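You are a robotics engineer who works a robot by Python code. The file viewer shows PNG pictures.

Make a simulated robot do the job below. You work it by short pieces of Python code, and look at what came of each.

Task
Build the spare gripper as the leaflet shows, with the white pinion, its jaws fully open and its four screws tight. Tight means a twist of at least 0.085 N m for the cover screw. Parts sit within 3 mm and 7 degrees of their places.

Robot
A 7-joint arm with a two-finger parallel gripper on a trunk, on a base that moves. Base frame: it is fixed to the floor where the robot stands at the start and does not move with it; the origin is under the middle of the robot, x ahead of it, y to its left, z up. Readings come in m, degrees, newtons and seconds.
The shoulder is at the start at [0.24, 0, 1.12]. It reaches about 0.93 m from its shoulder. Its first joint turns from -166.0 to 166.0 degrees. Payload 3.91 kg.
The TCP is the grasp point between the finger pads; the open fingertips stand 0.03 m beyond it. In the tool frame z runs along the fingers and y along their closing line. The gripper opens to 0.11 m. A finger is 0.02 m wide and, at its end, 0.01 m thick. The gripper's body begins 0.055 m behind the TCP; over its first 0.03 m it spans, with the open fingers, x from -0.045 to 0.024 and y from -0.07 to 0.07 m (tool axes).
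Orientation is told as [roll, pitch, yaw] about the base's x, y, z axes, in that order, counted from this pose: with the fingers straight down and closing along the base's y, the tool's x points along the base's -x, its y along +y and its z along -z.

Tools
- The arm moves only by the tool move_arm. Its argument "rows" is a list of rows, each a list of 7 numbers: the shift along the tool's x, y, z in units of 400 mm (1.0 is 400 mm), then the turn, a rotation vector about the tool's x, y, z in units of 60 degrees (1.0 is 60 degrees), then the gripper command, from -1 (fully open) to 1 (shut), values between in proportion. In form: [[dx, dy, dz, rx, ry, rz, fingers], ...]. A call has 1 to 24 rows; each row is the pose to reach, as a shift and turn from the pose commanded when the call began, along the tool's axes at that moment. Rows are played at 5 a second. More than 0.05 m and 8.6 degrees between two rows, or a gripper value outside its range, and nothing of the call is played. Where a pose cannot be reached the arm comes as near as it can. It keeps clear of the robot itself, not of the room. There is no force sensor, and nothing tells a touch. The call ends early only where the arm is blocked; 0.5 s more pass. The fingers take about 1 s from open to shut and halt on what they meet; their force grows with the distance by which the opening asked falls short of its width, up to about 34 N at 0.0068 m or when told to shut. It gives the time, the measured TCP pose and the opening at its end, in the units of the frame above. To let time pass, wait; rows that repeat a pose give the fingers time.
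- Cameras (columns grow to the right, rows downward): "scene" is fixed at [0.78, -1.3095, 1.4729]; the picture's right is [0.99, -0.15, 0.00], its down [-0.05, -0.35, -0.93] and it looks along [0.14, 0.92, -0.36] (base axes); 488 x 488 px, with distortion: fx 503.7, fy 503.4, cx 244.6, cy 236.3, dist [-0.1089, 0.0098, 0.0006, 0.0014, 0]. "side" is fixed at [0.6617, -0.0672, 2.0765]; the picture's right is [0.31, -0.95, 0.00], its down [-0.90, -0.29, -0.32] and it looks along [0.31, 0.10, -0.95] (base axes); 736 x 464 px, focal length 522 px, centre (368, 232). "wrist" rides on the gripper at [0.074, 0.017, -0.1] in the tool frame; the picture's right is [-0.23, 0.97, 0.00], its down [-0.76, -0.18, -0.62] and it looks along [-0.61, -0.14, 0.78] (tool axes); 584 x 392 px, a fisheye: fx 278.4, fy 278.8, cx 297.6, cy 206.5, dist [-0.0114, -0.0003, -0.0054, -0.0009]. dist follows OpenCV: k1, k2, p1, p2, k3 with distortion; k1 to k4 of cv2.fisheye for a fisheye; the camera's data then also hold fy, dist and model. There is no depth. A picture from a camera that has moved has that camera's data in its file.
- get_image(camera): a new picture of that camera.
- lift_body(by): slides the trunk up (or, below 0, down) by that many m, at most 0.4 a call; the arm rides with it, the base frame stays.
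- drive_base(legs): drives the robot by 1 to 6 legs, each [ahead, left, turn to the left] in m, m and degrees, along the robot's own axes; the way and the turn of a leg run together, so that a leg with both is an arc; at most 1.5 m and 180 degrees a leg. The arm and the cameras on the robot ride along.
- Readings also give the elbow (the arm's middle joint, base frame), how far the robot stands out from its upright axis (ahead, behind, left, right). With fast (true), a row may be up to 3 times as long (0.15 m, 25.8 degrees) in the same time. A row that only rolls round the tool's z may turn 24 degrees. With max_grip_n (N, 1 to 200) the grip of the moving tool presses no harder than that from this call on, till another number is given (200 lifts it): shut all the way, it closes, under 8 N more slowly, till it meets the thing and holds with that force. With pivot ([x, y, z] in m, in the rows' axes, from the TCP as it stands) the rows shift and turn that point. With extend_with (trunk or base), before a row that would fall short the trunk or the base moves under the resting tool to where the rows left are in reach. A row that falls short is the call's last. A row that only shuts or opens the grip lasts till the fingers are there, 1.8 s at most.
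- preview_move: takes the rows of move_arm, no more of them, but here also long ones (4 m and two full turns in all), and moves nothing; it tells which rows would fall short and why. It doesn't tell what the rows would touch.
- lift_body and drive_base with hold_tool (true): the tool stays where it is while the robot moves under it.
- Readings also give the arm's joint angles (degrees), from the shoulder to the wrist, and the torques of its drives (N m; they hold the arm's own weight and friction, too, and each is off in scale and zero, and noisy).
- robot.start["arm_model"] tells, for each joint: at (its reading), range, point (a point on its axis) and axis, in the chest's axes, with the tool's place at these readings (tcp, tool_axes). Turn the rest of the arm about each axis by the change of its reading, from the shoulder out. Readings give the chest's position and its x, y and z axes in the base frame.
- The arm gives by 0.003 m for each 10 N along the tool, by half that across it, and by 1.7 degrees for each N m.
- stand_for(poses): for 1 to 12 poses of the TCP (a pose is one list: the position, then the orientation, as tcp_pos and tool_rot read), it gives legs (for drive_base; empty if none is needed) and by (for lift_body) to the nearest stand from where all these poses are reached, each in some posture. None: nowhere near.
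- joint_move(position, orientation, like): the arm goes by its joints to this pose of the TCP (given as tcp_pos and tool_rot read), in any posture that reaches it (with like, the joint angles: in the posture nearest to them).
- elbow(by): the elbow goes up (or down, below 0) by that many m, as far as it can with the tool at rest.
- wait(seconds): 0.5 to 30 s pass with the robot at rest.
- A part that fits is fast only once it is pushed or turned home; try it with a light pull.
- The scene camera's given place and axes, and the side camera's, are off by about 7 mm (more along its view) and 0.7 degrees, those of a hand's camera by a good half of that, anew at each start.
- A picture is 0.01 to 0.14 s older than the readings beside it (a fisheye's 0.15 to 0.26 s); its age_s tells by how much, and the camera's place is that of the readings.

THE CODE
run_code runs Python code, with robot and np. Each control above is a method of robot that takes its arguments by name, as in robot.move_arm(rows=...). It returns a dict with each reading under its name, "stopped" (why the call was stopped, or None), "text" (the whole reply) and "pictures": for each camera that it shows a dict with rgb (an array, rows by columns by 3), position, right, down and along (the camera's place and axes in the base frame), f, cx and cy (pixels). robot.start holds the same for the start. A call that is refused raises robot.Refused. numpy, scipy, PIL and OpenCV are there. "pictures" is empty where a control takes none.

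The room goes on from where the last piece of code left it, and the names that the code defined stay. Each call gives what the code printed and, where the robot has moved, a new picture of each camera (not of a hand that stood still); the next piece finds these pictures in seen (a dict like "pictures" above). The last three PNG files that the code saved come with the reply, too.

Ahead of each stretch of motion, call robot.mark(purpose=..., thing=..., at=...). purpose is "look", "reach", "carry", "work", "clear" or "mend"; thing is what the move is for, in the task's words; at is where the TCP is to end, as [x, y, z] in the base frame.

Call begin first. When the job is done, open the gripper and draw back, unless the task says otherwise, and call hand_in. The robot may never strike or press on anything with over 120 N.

Request:
begin()

```text
The code runs in /workdir/runs/start0.
clock: 0.0
tcp_pos: [0.4519, 0.3578, 1.173]
tool_rot: [-0.1, 0.0, 0.0]
grip_width: 0.1102
joint angles: [-113.4, 102.8, 59.6, 105.9, -112.5, -114.4, -1.0]
joint torques: [0.41, 20.75, -6.8, -1.27, 0.01, 0.01, 0.02]
elbow: [0.1304, 0.3296, 1.2184]
trunk travel left (down, up): [-0.635, 0.047]
robot x, y, heading: [0.0011, 0.001, 0.2]
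stands out: [0.498, 0.34, 0.428, 0.34]
chest position: [0.1404, -0.0005, 1.1207]
chest axes: [[1.0, 0.0, 0.0], [0.0, 1.0, 0.0], [0.0, 0.0, 1.0]]
at 0 s; pictures: scene, wrist, side
```

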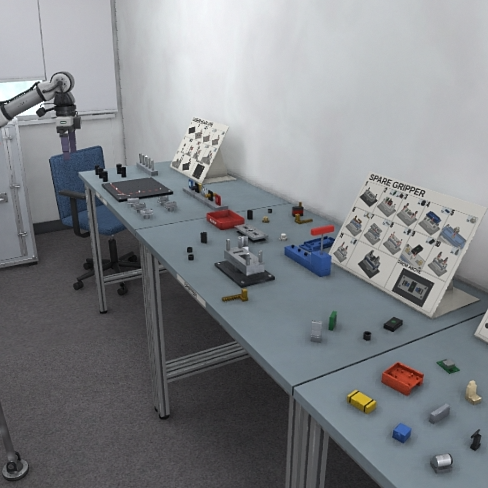

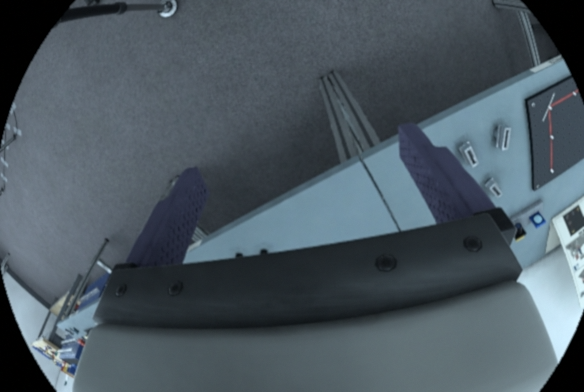

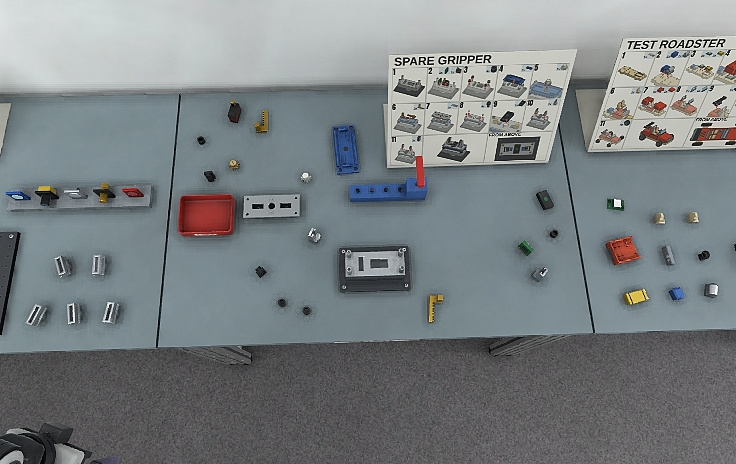

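```python
from PIL import Image
import cv2, pprint
S=robot.start
print({k:v for k,v in S.items() if k not in('pictures','text')})
for c,p in S['pictures'].items():
    print(c,{k:v for k,v in p.items() if k!='rgb'})
def crop(img,x0,y0,x1,y1,s,name):
    im=Image.fromarray(img).crop((x0,y0,x1,y1)).resize((int((x1-x0)*s),int((y1-y0)*s)),Image.LANCZOS); im.save(name)
crop(S['pictures']['side']['rgb'],380,40,585,175,7,'a.png')
crop(S['pictures']['scene']['rgb'],325,165,488,325,7,'b.png')
crop(S['pictures']['side']['rgb'],170,90,590,340,3.5,'c.png')
```

```text
{'stopped': None, 'clock': 0.0, 'tcp_pos': [0.4519, 0.3578, 1.173], 'tool_rot': [-0.1, 0.0, 0.0], 'grip_width': 0.1102, 'joint angles': [-113.4, 102.8, 59.6, 105.9, -112.5, -114.4, -1.0], 'joint torques': [0.41, 20.75, -6.8, -1.27, 0.01, 0.01, 0.02], 'elbow': [0.1304, 0.3296, 1.2184], 'trunk travel left (down, up)': [-0.635, 0.047], 'robot x, y, heading': [0.0011, 0.001, 0.2], 'stands out': [0.498, 0.34, 0.428, 0.34], 'chest position': [0.1404, -0.0005, 1.1207], 'chest axes': [[1.0, 0.0, 0.0], [0.0, 1.0, 0.0], [0.0, 0.0, 1.0]], 'arm_model': {'at': [-113.37, 102.79, 59.57, 105.89, -112.46, -114.42, -1.0], 'range': [[-164.0, 164.0], [-66.0, 124.0], [-147.0, 147.0], [2.0, 147.0], [-164.0, 164.0], [-115.0, 115.0], [-172.0, 172.0]], 'point': [[0.1, 0.0, 0.1], [0.1, 0.0, 0.0], [0.0582, 0.0967, 0.0239], [-0.0098, 0.3307, 0.0971], [0.09, 0.3616, 0.1572], [0.3128, 0.3579, 0.2586], [0.3129, 0.358, 0.1886]], 'axis': [[0.0, 0.0, -1.0], [0.918, 0.3966, 0.0], [-0.3868, 0.8952, 0.2214], [0.3892, 0.3761, -0.8409], [0.91, -0.0151, 0.4144], [-0.0163, -0.9999, -0.0006], [0.0011, 0.0005, -1.0]], 'slides': [False, False, False, False, False, False, False], 'tcp': [0.313, 0.3581, 0.0536], 'tool_axes': [[-1.0, -0.0011, -0.0011], [-0.0011, 1.0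, 0.0005], [0.0011, 0.0005, -1.0]]}}
scene {'position': array([ 0.78  , -1.3095,  1.4729]), 'right': array([ 0.989 , -0.1482,  0.    ]), 'down': array([-0.053 , -0.3535, -0.9339]), 'along': array([ 0.1384,  0.9236, -0.3575]), 'f': 503.7, 'cx': 244.6, 'cy': 236.3, 'fy': 503.4, 'dist': array([-0.1089,  0.0098,  0.0006,  0.0014,  0.    ]), 'model': 'radial', 'age_s': 0.043}
wrist {'position': array([0.3807, 0.3739, 1.2728]), 'right': array([2.263e-01, 9.741e-01, 5.000e-04]), 'down': array([ 0.7614, -0.1772,  0.6235]), 'along': array([ 0.6074, -0.1408, -0.7818]), 'f': 278.4, 'cx': 297.6, 'cy': 206.5, 'fy': 278.8, 'dist': array([-0.0114, -0.0003, -0.0054, -0.0009]), 'model': 'fisheye', 'age_s': 0.234}
side {'position': array([ 0.6617, -0.0672,  2.0765]), 'right': array([ 0.3084, -0.9513,  0.    ]), 'down': array([-0.8998, -0.2917, -0.3244]), 'along': array([ 0.3086,  0.1001, -0.9459]), 'f': 521.5, 'cx': 368.0, 'cy': 232.0, 'age_s': 0.03}
at 0 s; pictures: a.png, b.png, c.png
```

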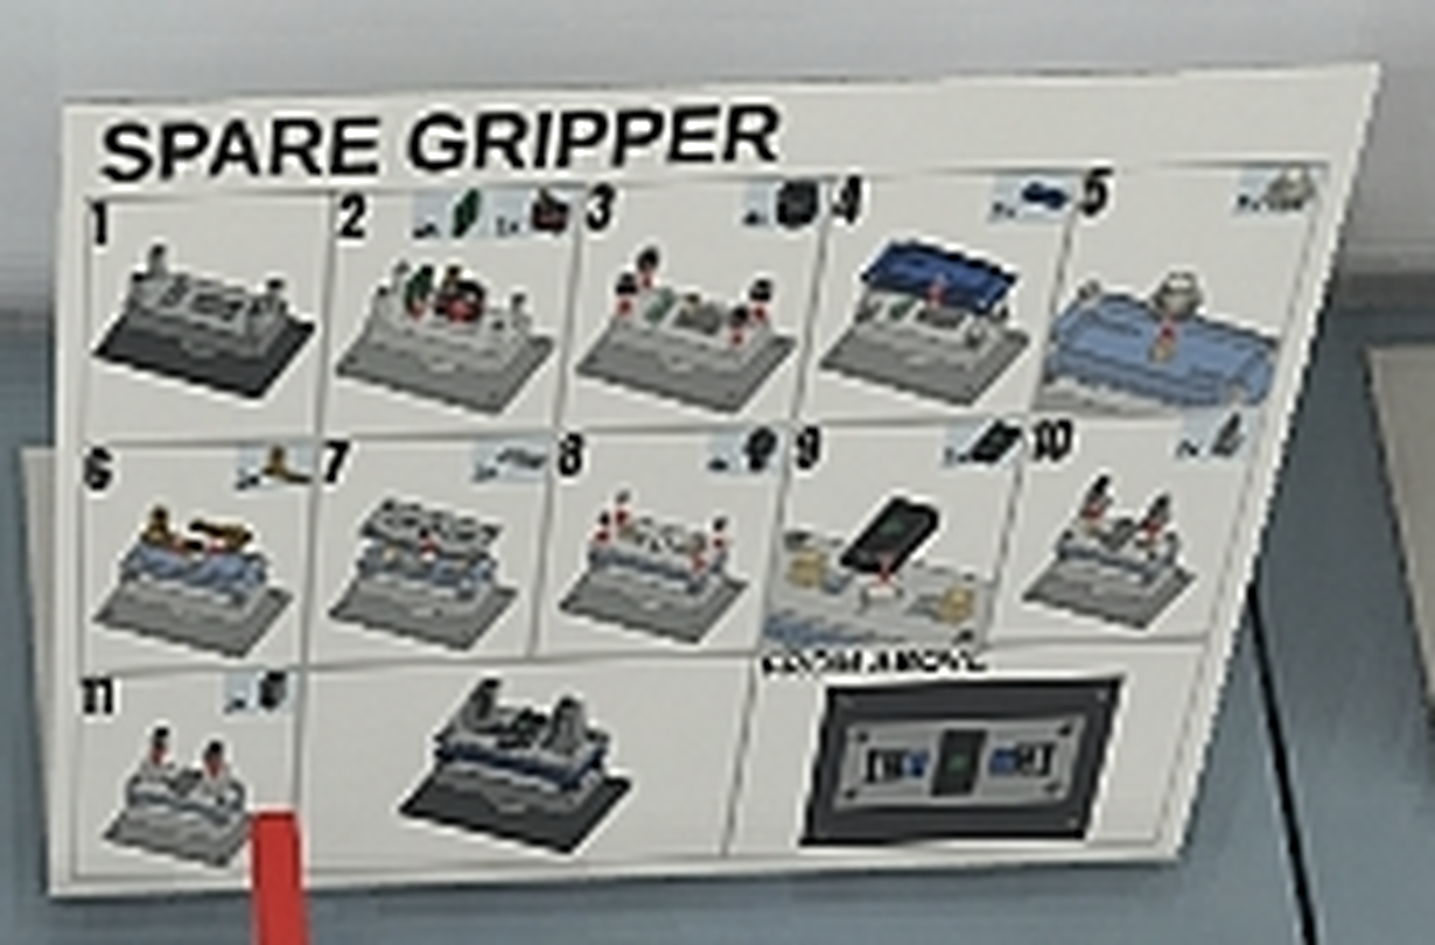

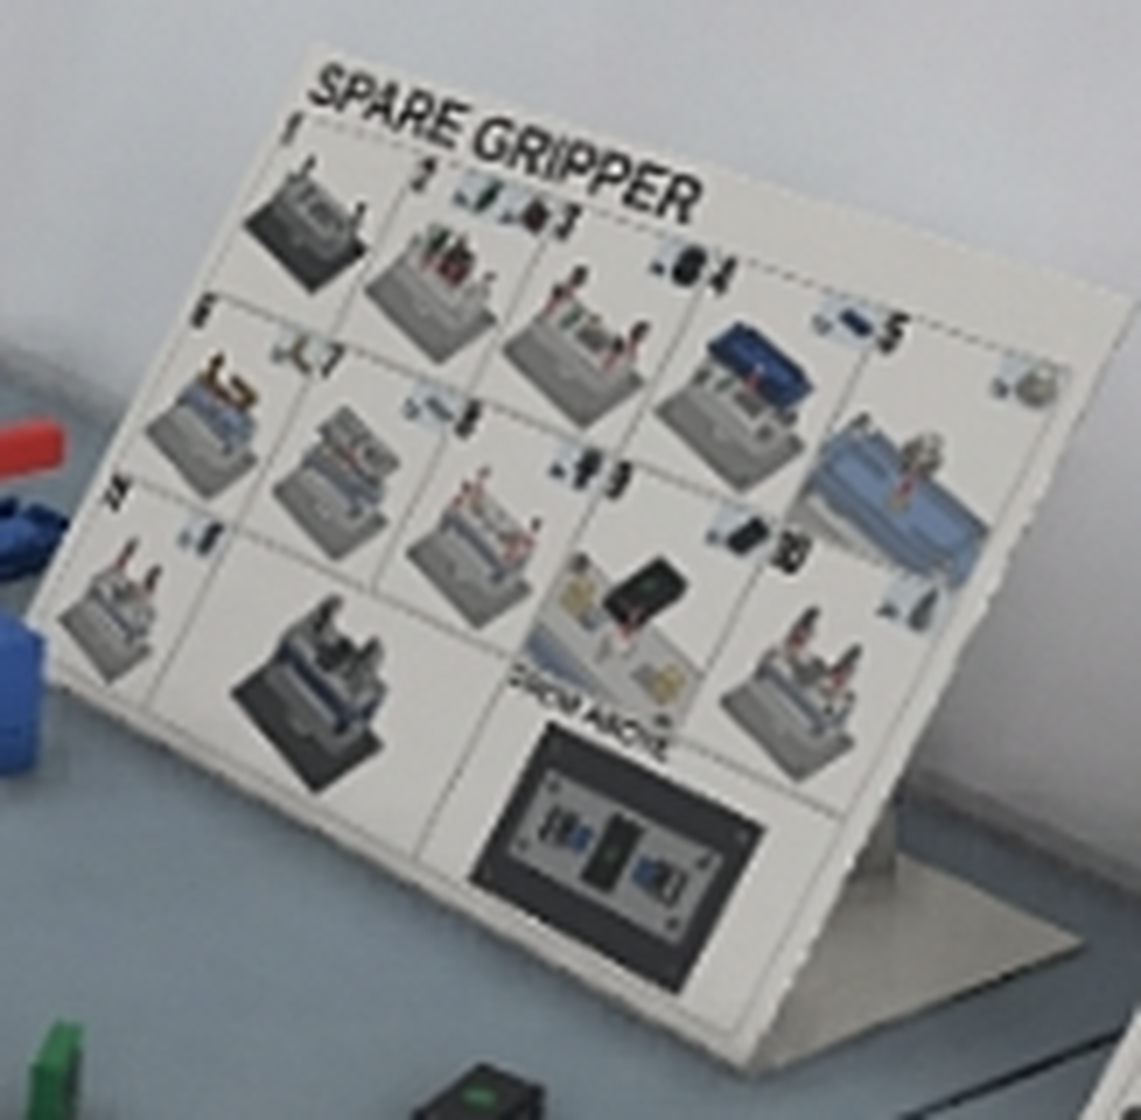

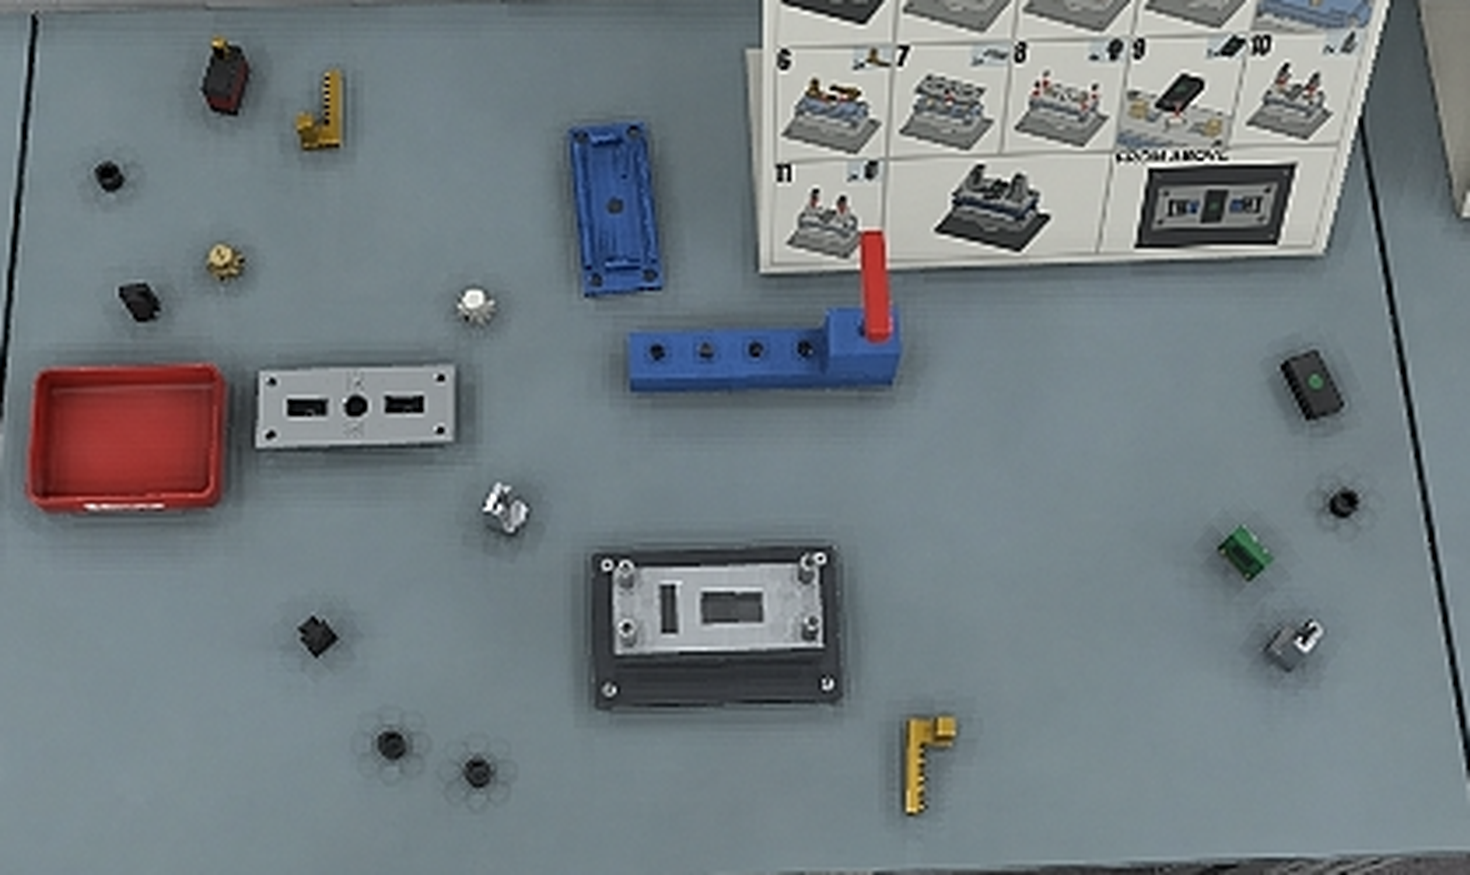

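```python
sc=S['pictures']['scene']; sd=S['pictures']['side']
crop(sc['rgb'],170,185,345,315,8,'a.png')
crop(sc['rgb'],290,280,420,360,9,'b.png')
crop(sd['rgb'],325,230,455,335,10,'c.png')
```

```text
at 0 s; pictures: a.png, b.png, c.png
```

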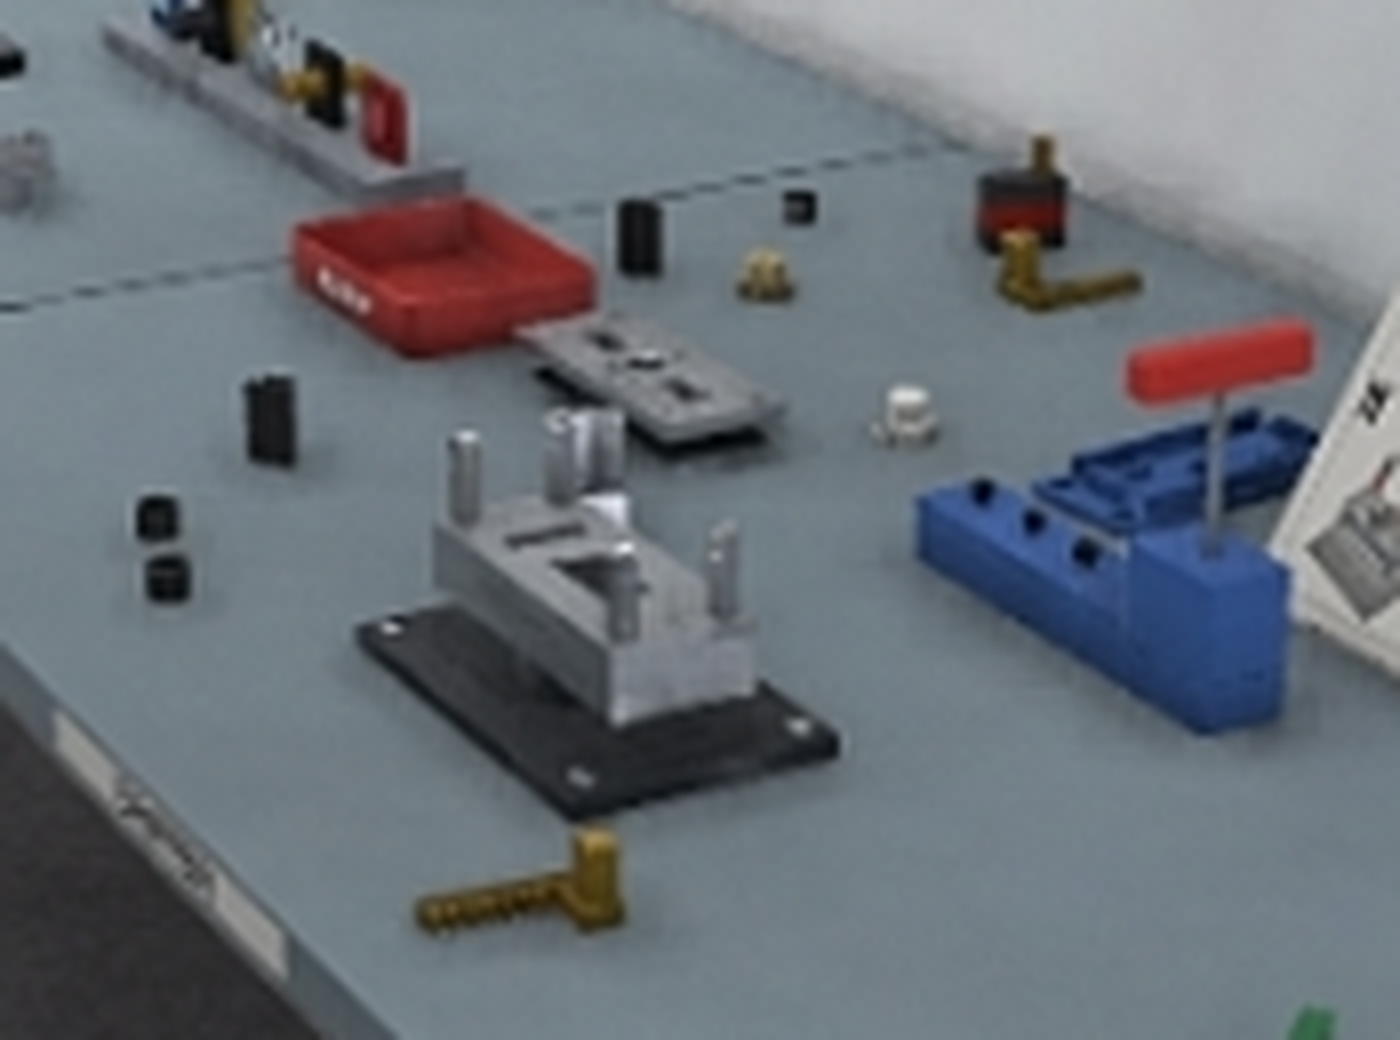

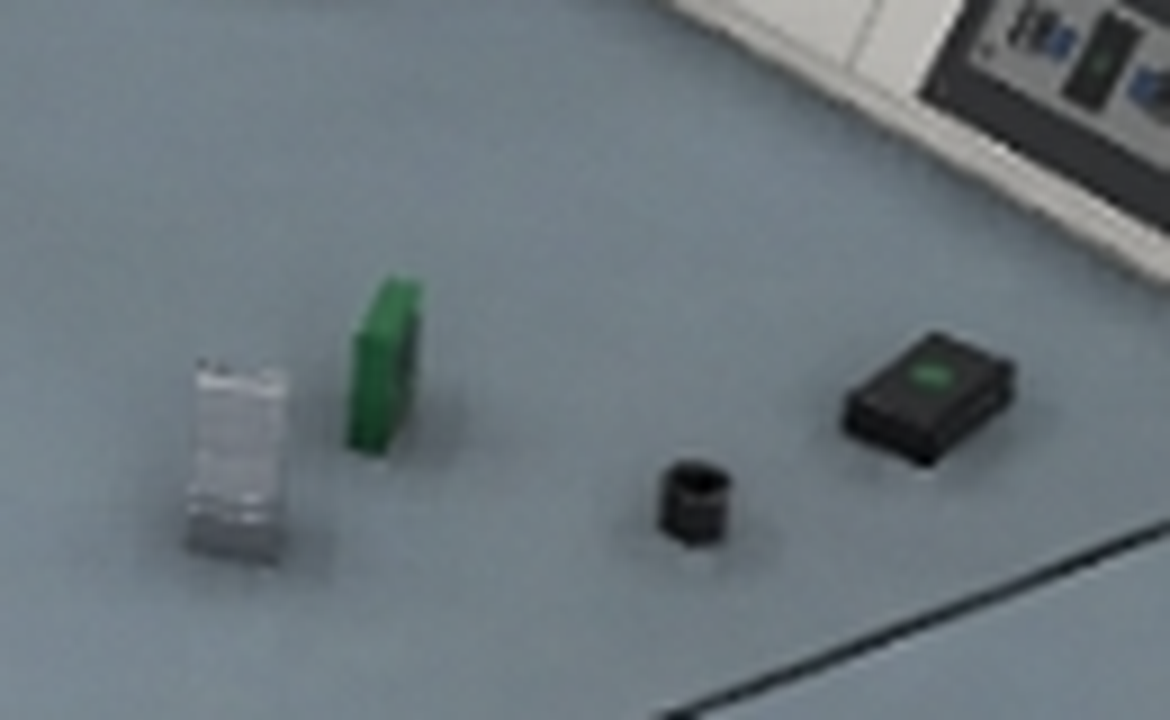

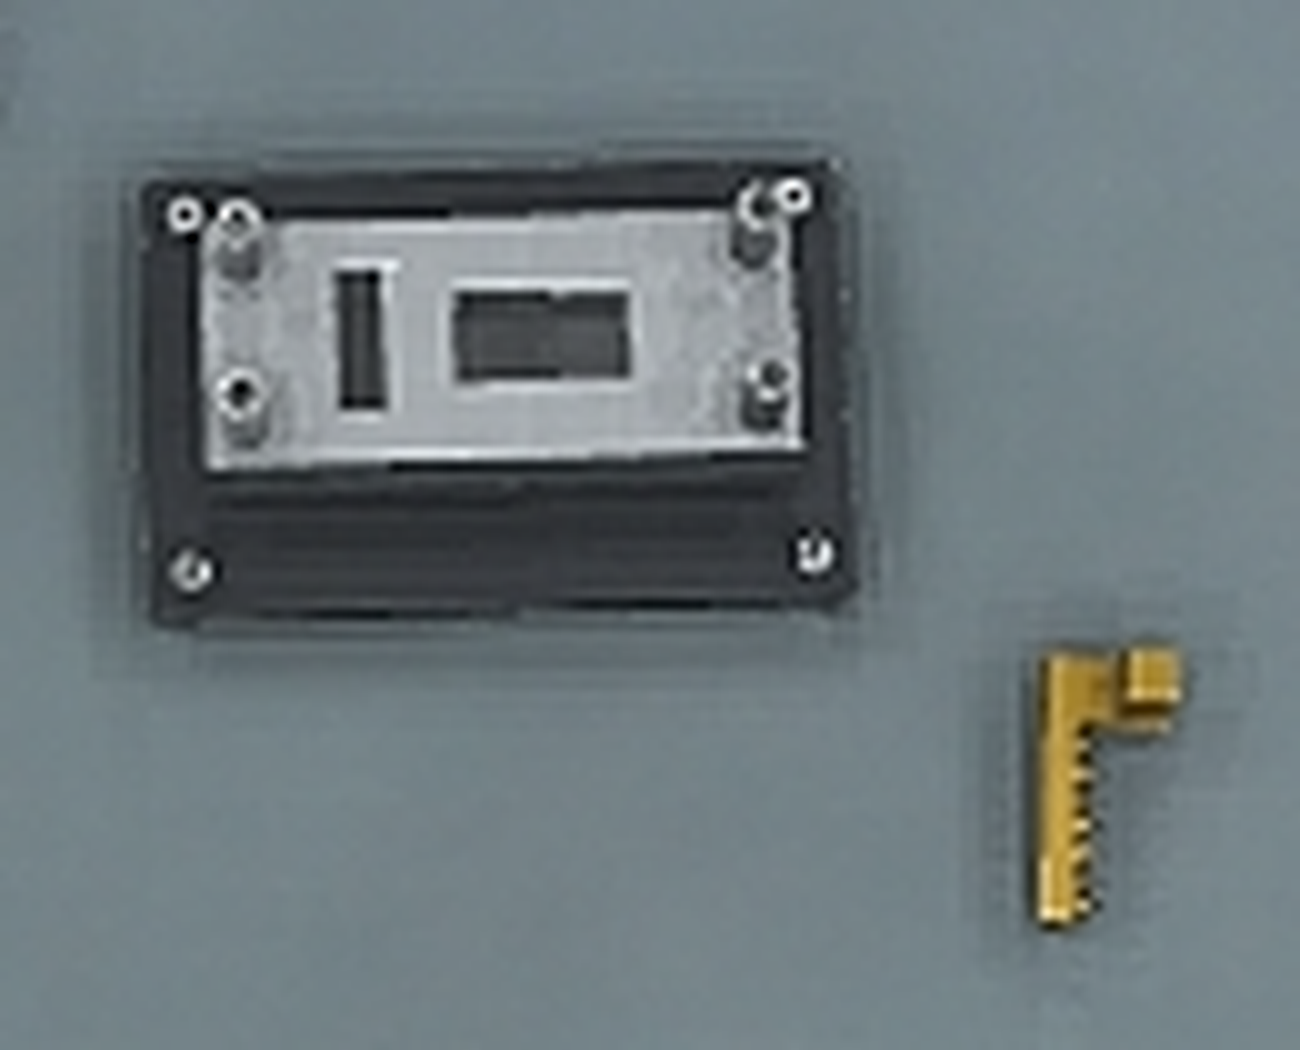

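```python
lib = r'''
import numpy as np, cv2
from PIL import Image, ImageDraw
from scipy.spatial.transform import Rotation as Rot
from scipy.optimize import least_squares
def camR(p):
    R=np.array([p['right'],p['down'],p['along']],float)  # rows: world->cam
    U,_,V=np.linalg.svd(R); return U@V
def Kmat(p): return np.array([[p['f'],0,p['cx']],[0,p.get('fy',p['f']),p['cy']],[0,0,1.]])
def proj(p,X):
    X=np.asarray(X,float); sh=X.shape[:-1]; X=X.reshape(-1,3)
    c=(X-p['position'])@camR(p).T
    m=p.get('model'); fy=p.get('fy',p['f'])
    if m=='fisheye':
        r=np.hypot(c[:,0],c[:,1])+1e-12; th=np.arctan2(r,c[:,2]); k=p['dist']
        td=th*(1+k[0]*th**2+k[1]*th**4+k[2]*th**6+k[3]*th**8)
        x=c[:,0]/r*td; y=c[:,1]/r*td
    else:
        x=c[:,0]/c[:,2]; y=c[:,1]/c[:,2]
        if m=='radial':
            k1,k2,p1,p2,k3=p['dist']; r2=x*x+y*y; f=1+k1*r2+k2*r2**2+k3*r2**3
            x,y=x*f+2*p1*x*y+p2*(r2+2*x*x), y*f+p1*(r2+2*y*y)+2*p2*x*y
    return np.stack([x*p['f']+p['cx'],y*fy+p['cy']],-1).reshape(sh+(2,))
def ray(p,uv):
    uv=np.asarray(uv,float); sh=uv.shape[:-1]; uv=uv.reshape(-1,2)
    m=p.get('model'); fy=p.get('fy',p['f'])
    x=(uv[:,0]-p['cx'])/p['f']; y=(uv[:,1]-p['cy'])/fy
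    if m=='fisheye':
        td=np.hypot(x,y)+1e-12; th=td.copy(); k=p['dist']
        for _ in range(15): th=td/(1+k[0]*th**2+k[1]*th**4+k[2]*th**6+k[3]*th**8)
        d=np.stack([x/td*np.sin(th),y/td*np.sin(th),np.cos(th)],-1)
    else:
        if m=='radial':
            u=cv2.undistortPoints(uv.reshape(-1,1,2),Kmat(p),np.array(p['dist'],float)).reshape(-1,2); x,y=u[:,0],u[:,1]
        d=np.stack([x,y,np.ones_like(x)],-1); d/=np.linalg.norm(d,axis=1)[:,None]
    return (d@camR(p)).reshape(sh+(3,))
def onz(p,uv,z):
    d=ray(p,uv); t=(z-p['position'][2])/d[...,2]
    return p['position']+d*t[...,None]
def tri(obs):
    A=np.zeros((3,3)); b=np.zeros(3)
    for p,uv in obs:
        d=ray(p,uv); M=np.eye(3)-np.outer(d,d); A+=M; b+=M@p['position']
    X=np.linalg.solve(A,b)
    return X,[np.round(proj(p,X)-np.array(uv),2) for p,uv in obs]
def crop(img,x0,y0,x1,y1,s,name=None,grid=0,pts=None,gamma=1.0):
    # pixel centre (u,v) maps to ((u-x0+.5)*s,(v-y0+.5)*s)
    if gamma!=1.0: img=(255*(np.clip(img,0,255)/255.)**gamma)
    img=np.clip(img,0,255).astype(np.uint8)
    im=Image.fromarray(img).crop((x0,y0,x1,y1)).resize((int((x1-x0)*s),int((y1-y0)*s)),Image.BICUBIC)
    d=ImageDraw.Draw(im)
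    if grid:
        for u in range((x0//grid+1)*grid,x1,grid):
            d.line([((u-x0+.5)*s,0),((u-x0+.5)*s,8)],fill=(255,255,0)); d.text(((u-x0+.5)*s+2,8),str(u),fill=(255,255,0))
        for v in range((y0//grid+1)*grid,y1,grid):
            d.line([(0,(v-y0+.5)*s),(8,(v-y0+.5)*s)],fill=(255,255,0)); d.text((10,(v-y0+.5)*s-5),str(v),fill=(255,255,0))
    if pts is not None:
        for u,v in np.array(pts).reshape(-1,2):
            a,b=(u-x0+.5)*s,(v-y0+.5)*s; d.ellipse([a-2,b-2,a+2,b+2],fill=(255,0,255))
    if name: im.save(name)
    return im
def unc(a,b,x0,y0,s): return (a/s+x0-.5,b/s+y0-.5)
R0=np.diag([-1.,1,-1])
def rpy2R(rpy): return Rot.from_euler('xyz',rpy,degrees=True).as_matrix()@R0
def R2rpy(R): return Rot.from_matrix(R@R0.T).as_euler('xyz',degrees=True)
'''
open('lib.py','w').write(lib); exec(lib)
np.set_printoptions(precision=4,suppress=True,linewidth=160)
A=lambda a,b:unc(a,b,170,185,8); C=lambda a,b:unc(a,b,325,230,10); B=lambda a,b:unc(a,b,290,280,9); D=lambda a,b:unc(a,b,170,90,3.5)
for n,u,v in [('bolt near-left',A(390,627),C(190,570)),('bolt near-right',A(580,776),C(814,553)),('bolt far-right',A(798,725),C(793,196)),
 ('post NL',A(463,437),C(240,392)),('post NR',A(624,548),C(770,376)),('post FR',A(724,527),C(760,205)),('post FL',A(560,415),C(236,218)),
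 ('rack top',A(595,835),C(1153,675)),('pinion',A(908,393),D(474,298)),('sensor dot',B(932,375),D(1315,382)),('spacer',B(697,477),D(1347,499)),
 ('screw1',A(983,485),D(657,351)),('screw3',A(1085,546),D(756,349)),('shaft',A(1042,138),D(219,42)),('sp',A(157,503),D(391,743)),('sp',A(168,563),D(478,770))]:
    print(n,*tri([(sc,u),(sd,v)]))
```

```text
bolt near-left [0.909  0.0751 0.8561] [array([ 0.6 , -0.15]), array([-0.24,  0.75])]
bolt near-right [ 0.9597 -0.0654  0.8579] [array([ 0.22, -0.06]), array([-0.08,  0.26])]
bolt far-right [ 1.0431 -0.035   0.8575] [array([ 0.4 , -0.13]), array([-0.17,  0.46])]
post NL [0.9362 0.0686 0.9338] [array([ 0.38, -0.1 ]), array([-0.17,  0.5 ])]
post NR [ 0.9779 -0.0444  0.9335] [array([ 0.07, -0.02]), array([-0.03,  0.08])]
post FR [ 1.0156 -0.0305  0.9334] [array([ 0.17, -0.05]), array([-0.07,  0.2 ])]
post FL [0.9744 0.0824 0.9351] [array([ 0.41, -0.12]), array([-0.18,  0.52])]
rack top [ 0.9521 -0.149   0.8774] [array([ 0.03, -0.01]), array([-0.01,  0.03])]
pinion [1.1503 0.2609 0.8682] [array([ 0.74, -0.28]), array([-0.38,  0.99])]
sensor dot [ 1.2827 -0.3366  0.8588] [array([-0.4 ,  0.18]), array([ 0.2 , -0.37])]
spacer [ 1.2013 -0.376   0.8598] [array([-0.43,  0.18]), array([ 0.19, -0.39])]
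screw1 [1.1472 0.119  0.8822] [array([ 0.44, -0.17]), array([-0.22,  0.55])]
screw3 [1.1706 0.0525 0.8823] [array([ 0.39, -0.15]), array([-0.19,  0.47])]
shaft [1.2715 0.5033 0.904 ] [array([ 1.05, -0.47]), array([-0.6 ,  1.62])]
sp [0.8278 0.2024 0.8601] [array([ 0.67, -0.13]), array([-0.29,  0.9 ])]
sp [0.8289 0.1404 0.8598] [array([ 0.62, -0.13]), array([-0.25,  0.81])]
at 0 s; pictures: none, as the robot has not moved
```

```python
ZT=0.846
for n,uv in [('edgeL',(160,347)),('edgeR',(594,333)),('backL',(180,94)),('leafBL',(387,167)),('leafBR',(548,162))]:
    print(n,onz(sd,uv,ZT))
print(tri([(sd,(594,333)),(sc,(293,387))]),tri([(sd,(158,347)),(sc,(136,231))]))
print('leaf',tri([(sd,unc(64,102,380,40,7)),(sc,unc(315,42,325,165,7))]),tri([(sd,unc(1381,62,380,40,7)),(sc,unc(1134,295,325,165,7))]),tri([(sd,unc(1180,858,380,40,7)),(sc,unc(752,1068,325,165,7))]))
ang=np.radians(19.9); eu=np.array([np.cos(ang),np.sin(ang),0]); ev=np.array([-np.sin(ang),np.cos(ang),0]); ez=np.array([0,0,1.])
O=np.array([0.976,0.019,0])
def T(X): X=np.asarray(X)-O; return np.stack([X@eu,X@ev,X[...,2]],-1)
def W(t): t=np.asarray(t,float); return O+t[...,0:1]*eu+t[...,1:2]*ev+t[...,2:3]*ez
parts={'motor':((226,80),.87),'rackA':((320,125),.852),'sp1':((109,177),.853),'brass':((225,262),.855),'padA':((140,302),.865),'pinion':((474,305),.858),'plate':((615,208),.852),'cover':((356,405),.86),'fingerA':((505,510),.865),'padB':((317,635),.865),'sp2':((391,745),.853),'sp3':((478,772),.853),'rackB':((920,760),.852),'fingerB':((1292,647),.865),'board':((1245,552),.865),'sp4':((1345,502),.853),'sensor':((1313,384),.855),'driver':((876,285),.97),'screw1':((657,351),.882),'screw4':((805,348),.882),'tray':((128,440),.86)}
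for n,(uv,z) in parts.items():
    X=onz(sd,D(*uv),z); print(n,X,T(X))
print(T(onz(sd,np.array([(160,347),(594,333),(180,94)]),ZT)), T([0,0,0]))
```

```text
edgeL [0.6462 0.4349 0.846 ]
edgeR [ 0.9886 -0.5169  0.846 ]
backL [1.2848 0.677  0.846 ]
leafBL [1.2487 0.0711 0.846 ]
leafBR [ 1.3924 -0.3251  0.846 ]
(array([ 0.9925, -0.5189,  0.8417]), [array([ 0.37, -1.07]), array([-1.29,  0.39])]) (array([0.6434, 0.4423, 0.8384]), [array([-0.19,  0.55]), array([ 0.36, -0.04])])
leaf (array([1.3825, 0.1194, 1.1149]), [array([-0.34,  0.72]), array([ 0.47, -0.29])]) (array([ 1.527 , -0.2729,  1.1153]), [array([-0.05,  0.08]), array([ 0.06, -0.04])]) (array([ 1.3907, -0.3246,  0.8521]), [array([ 0.37, -0.65]), array([-0.7 ,  0.34])])
motor [1.2651 0.5022 0.87  ] [0.4363 0.356  0.87  ]
rackA [1.2597 0.4272 0.852 ] [0.4057 0.2873 0.852 ]
sp1 [1.1687 0.5616 0.853 ] [0.3659 0.4446 0.853 ]
brass [1.1292 0.45   0.855 ] [0.2908 0.3531 0.855 ]
padA [1.0765 0.4922 0.865 ] [0.2555 0.4108 0.865 ]
pinion [1.1521 0.2618 0.858 ] [0.2482 0.1683 0.858 ]
plate [1.2621 0.1904 0.852 ] [0.3273 0.0638 0.852 ]
cover [1.0513 0.3145 0.86  ] [0.1714 0.2523 0.86  ]
fingerA [1.008  0.1848 0.865 ] [0.0866 0.145  0.865 ]
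padB [0.8835 0.2764 0.865 ] [0.0006 0.2735 0.865 ]
sp2 [0.8297 0.2036 0.853 ] [-0.0748  0.2233  0.853 ]
sp3 [0.8306 0.1412 0.853 ] [-0.0952  0.1644  0.853 ]
rackB [ 0.9305 -0.1401  0.852 ] [-0.0969 -0.1341  0.852 ]
fingerB [ 1.0809 -0.3599  0.865 ] [-0.0303 -0.392   0.865 ]
board [ 1.1376 -0.3147  0.865 ] [ 0.0384 -0.3688  0.865 ]
sp4 [ 1.2006 -0.3766  0.853 ] [ 0.0765 -0.4484  0.853 ]
sensor [ 1.2815 -0.3362  0.855 ] [ 0.1664 -0.438   0.855 ]
driver [ 1.2035 -0.0187  0.97  ] [ 0.2011 -0.1129  0.97  ]
screw1 [1.1488 0.119  0.882 ] [0.1966 0.0352 0.882 ]
screw4 [1.1836 0.0195 0.882 ] [ 0.1953 -0.0702  0.882 ]
tray [0.9761 0.4593 0.86  ] [0.15   0.4139 0.86  ]
[[-0.1686  0.5033  0.846 ]
 [-0.1706 -0.5082  0.846 ]
 [ 0.5144  0.5136  0.846 ]] [-0.9242  0.3143  0.    ]
at 0 s; pictures: none, as the robot has not moved
```

```python
wr=S['pictures']['wrist']
print('foot',onz(sc,(15,467),0.02),onz(wr,(168,8),0.02))
print('leg',T(onz(sc,(162,416),0.0)),T(onz(wr,(330,75),0.0)))
def ortho(p,z,u0,u1,v0,v1,res,img=None):
    us=np.arange(u1,u0,-res); vs=np.arange(v1,v0,-res)
    U,V=np.meshgrid(us,vs,indexing='ij'); X=W(np.stack([U,V,np.full_like(U,z)],-1))
    uv=proj(p,X).astype(np.float32)
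    ok=((X-p['position'])@np.array(p['along']))>0
    uv[~ok]=-10
    return cv2.remap(p['rgb'] if img is None else img,uv[...,0],uv[...,1],cv2.INTER_CUBIC)
ims=[ortho(p,0,-1.4,0.4,-1.0,1.4,0.004) for p in (wr,sc,sd)]
Image.fromarray(np.hstack(ims)).save('a.png')
crop(wr['rgb'],0,0,584,392,2.5,'b.png',gamma=0.7)
crop(sc['rgb'],0,40,330,488,3,'c.png',gamma=0.7)
def pose(u,v,z,yaw=0): return list(W([u,v,z]))+[0,0,19.9+yaw]
print(robot.stand_for(poses=[pose(0,0,0.95),pose(0.436,0.356,0.89),pose(0.04,-0.37,0.89)]))
print(robot.stand_for(poses=[pose(0,0,0.95),pose(0.436,0.356,0.89),pose(0.166,-0.44,0.89),pose(-0.095,0.164,0.88)]))
```

```text
foot [0.1288 0.1744 0.02  ] [ 0.1308 -0.1564  0.02  ]
leg [-0.1379  0.481   0.    ] [-0.1444  0.5206  0.    ]
{'stopped': None, 'text': 'legs: [[0.6, 0.0, 0.0], [0.0, 0.0, 15.0]]\nby: -0.2', 'legs': [[0.6, 0.0, 0.0], [0.0, 0.0, 15.0]], 'by': -0.2, 'pictures': {}}
{'stopped': None, 'text': 'legs: None\nby: None', 'legs': None, 'by': None, 'pictures': {}}
at 0 s; pictures: scene, wrist, side, a.png, b.png, c.png
```

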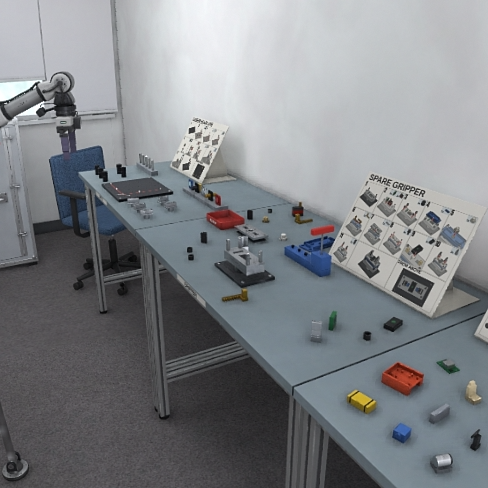

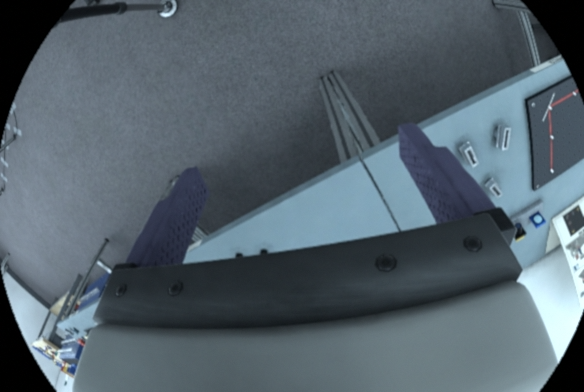

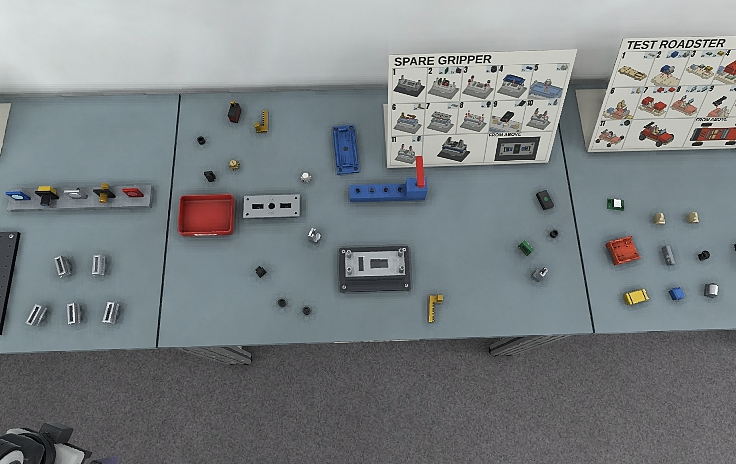

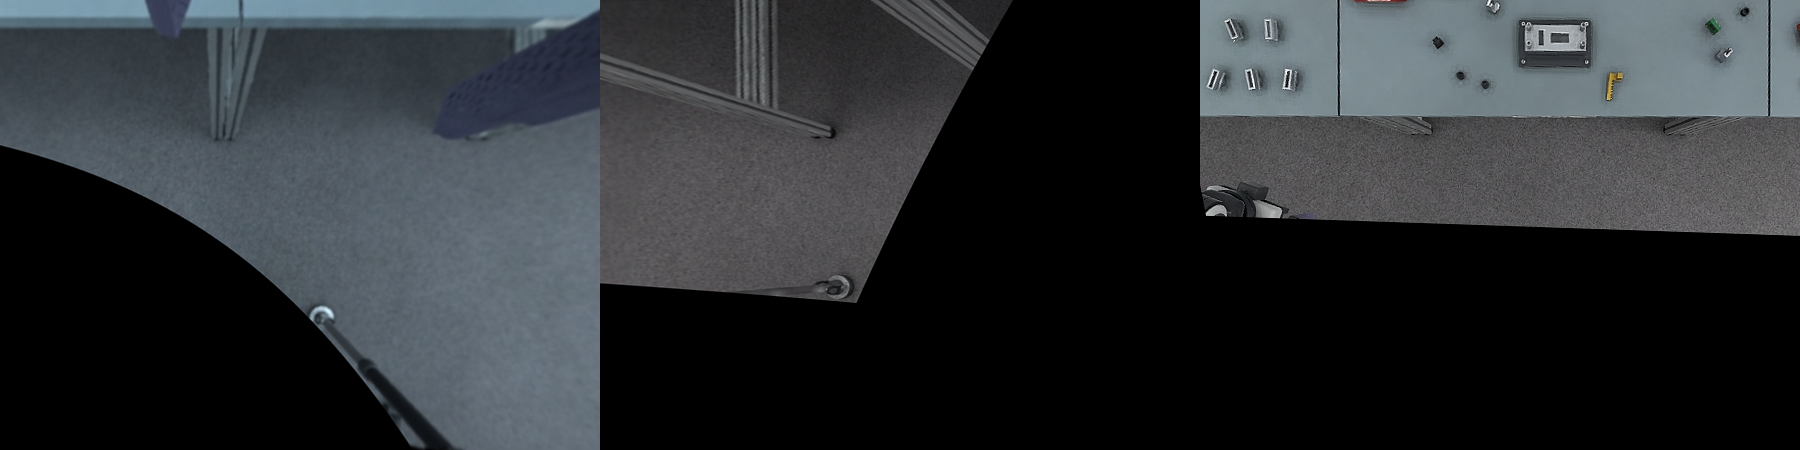

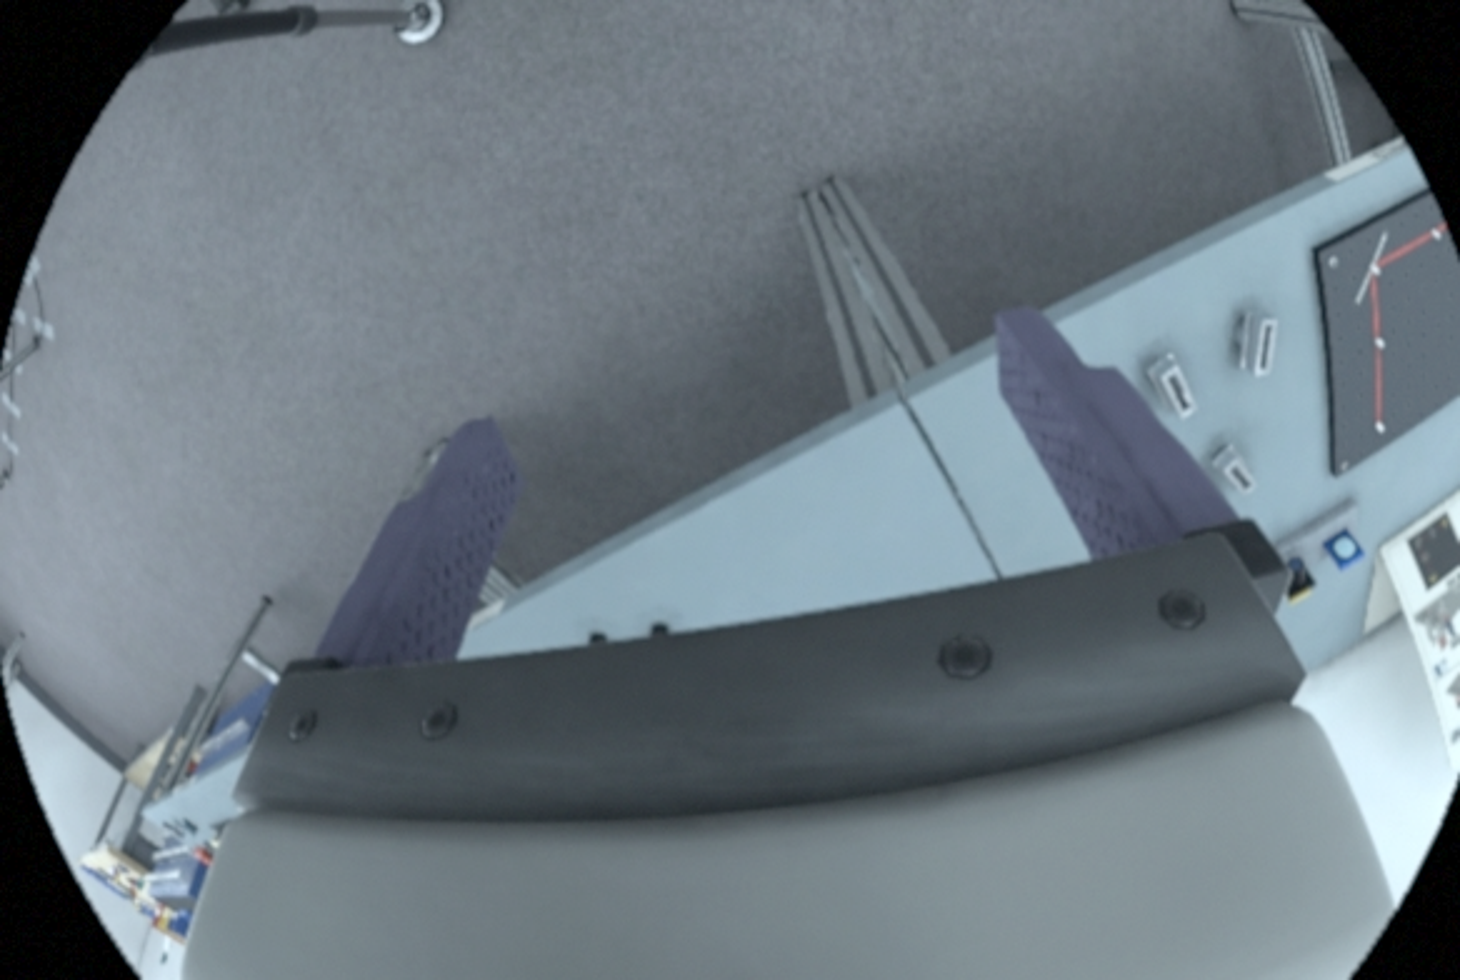

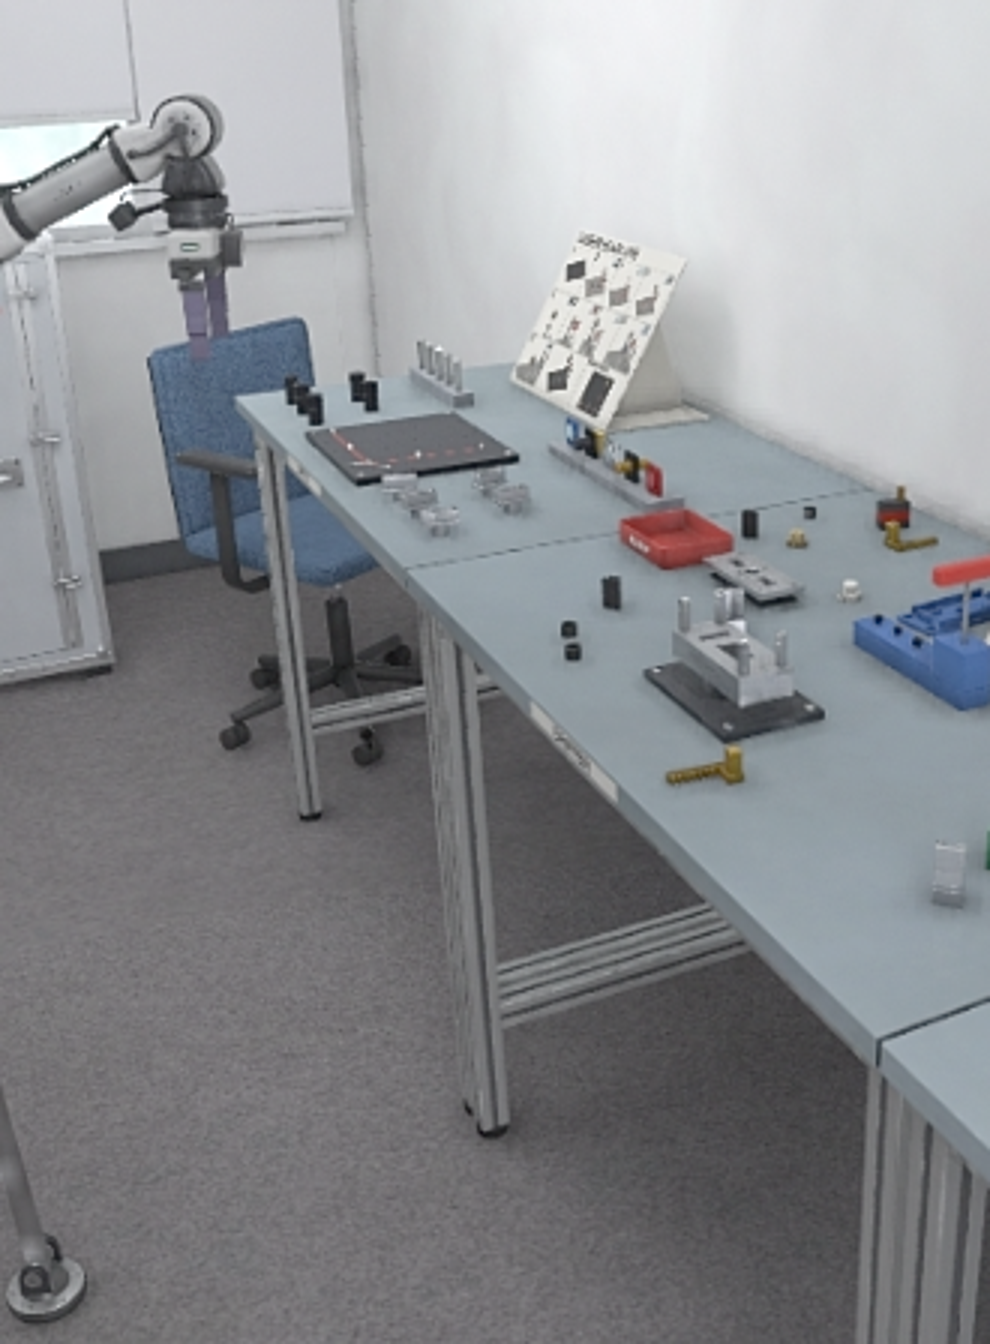

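```python
def legs_to(r,u,v,head=19.9):
    x,y,h=r['robot x, y, heading']; tgt=W([u,v,0])[:2]; d=tgt-np.array([x,y]); h=np.radians(h); th=np.radians(head)-h
    Rm=lambda a:np.array([[np.cos(a),-np.sin(a)],[np.sin(a),np.cos(a)]])
    loc=Rm(-h-th/2)@d/np.sinc(th/2/np.pi)
    return [[float(loc[0]),float(loc[1]),float(np.degrees(th))]]
L=legs_to(S,-0.56,-0.03); print(L)
robot.mark(purpose='reach',thing='spare gripper bench and leaflet',at=[float(x) for x in W([-0.108,0.328,1.173])])
r=robot.drive_base(legs=L); print(r['text'])
print(T([*r['robot x, y, heading'][:2],0]),T(r['tcp_pos']))
```

```text
[[0.41852769856479377, -0.27913310927687657, 19.7]]
clock: 3.1
tcp_pos: [0.7603, 0.2921, 1.1732]
tool_rot: [0.0, -0.1, 20.3]
grip_width: 0.1102
joint angles: [-113.4, 102.8, 59.6, 105.9, -112.5, -114.4, -1.0]
joint torques: [0.29, 19.34, -7.04, -0.99, 0.0, 0.09, 0.03]
elbow: [0.4716, 0.1552, 1.2162]
trunk travel left (down, up): [-0.635, 0.047]
robot x, y, heading: [0.4573, -0.2028, 20.5]
stands out: [0.498, 0.34, 0.428, 0.34]
chest position: [0.5927, -0.1523, 1.1207]
chest axes: [[0.9377, 0.3474, 0.0001], [-0.3474, 0.9377, -0.0004], [-0.0002, 0.0003, 1.0]]
[-0.5632 -0.032   0.    ] [-0.1099  0.3302  1.1732]
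at 3 s; pictures: scene, wrist, side
```

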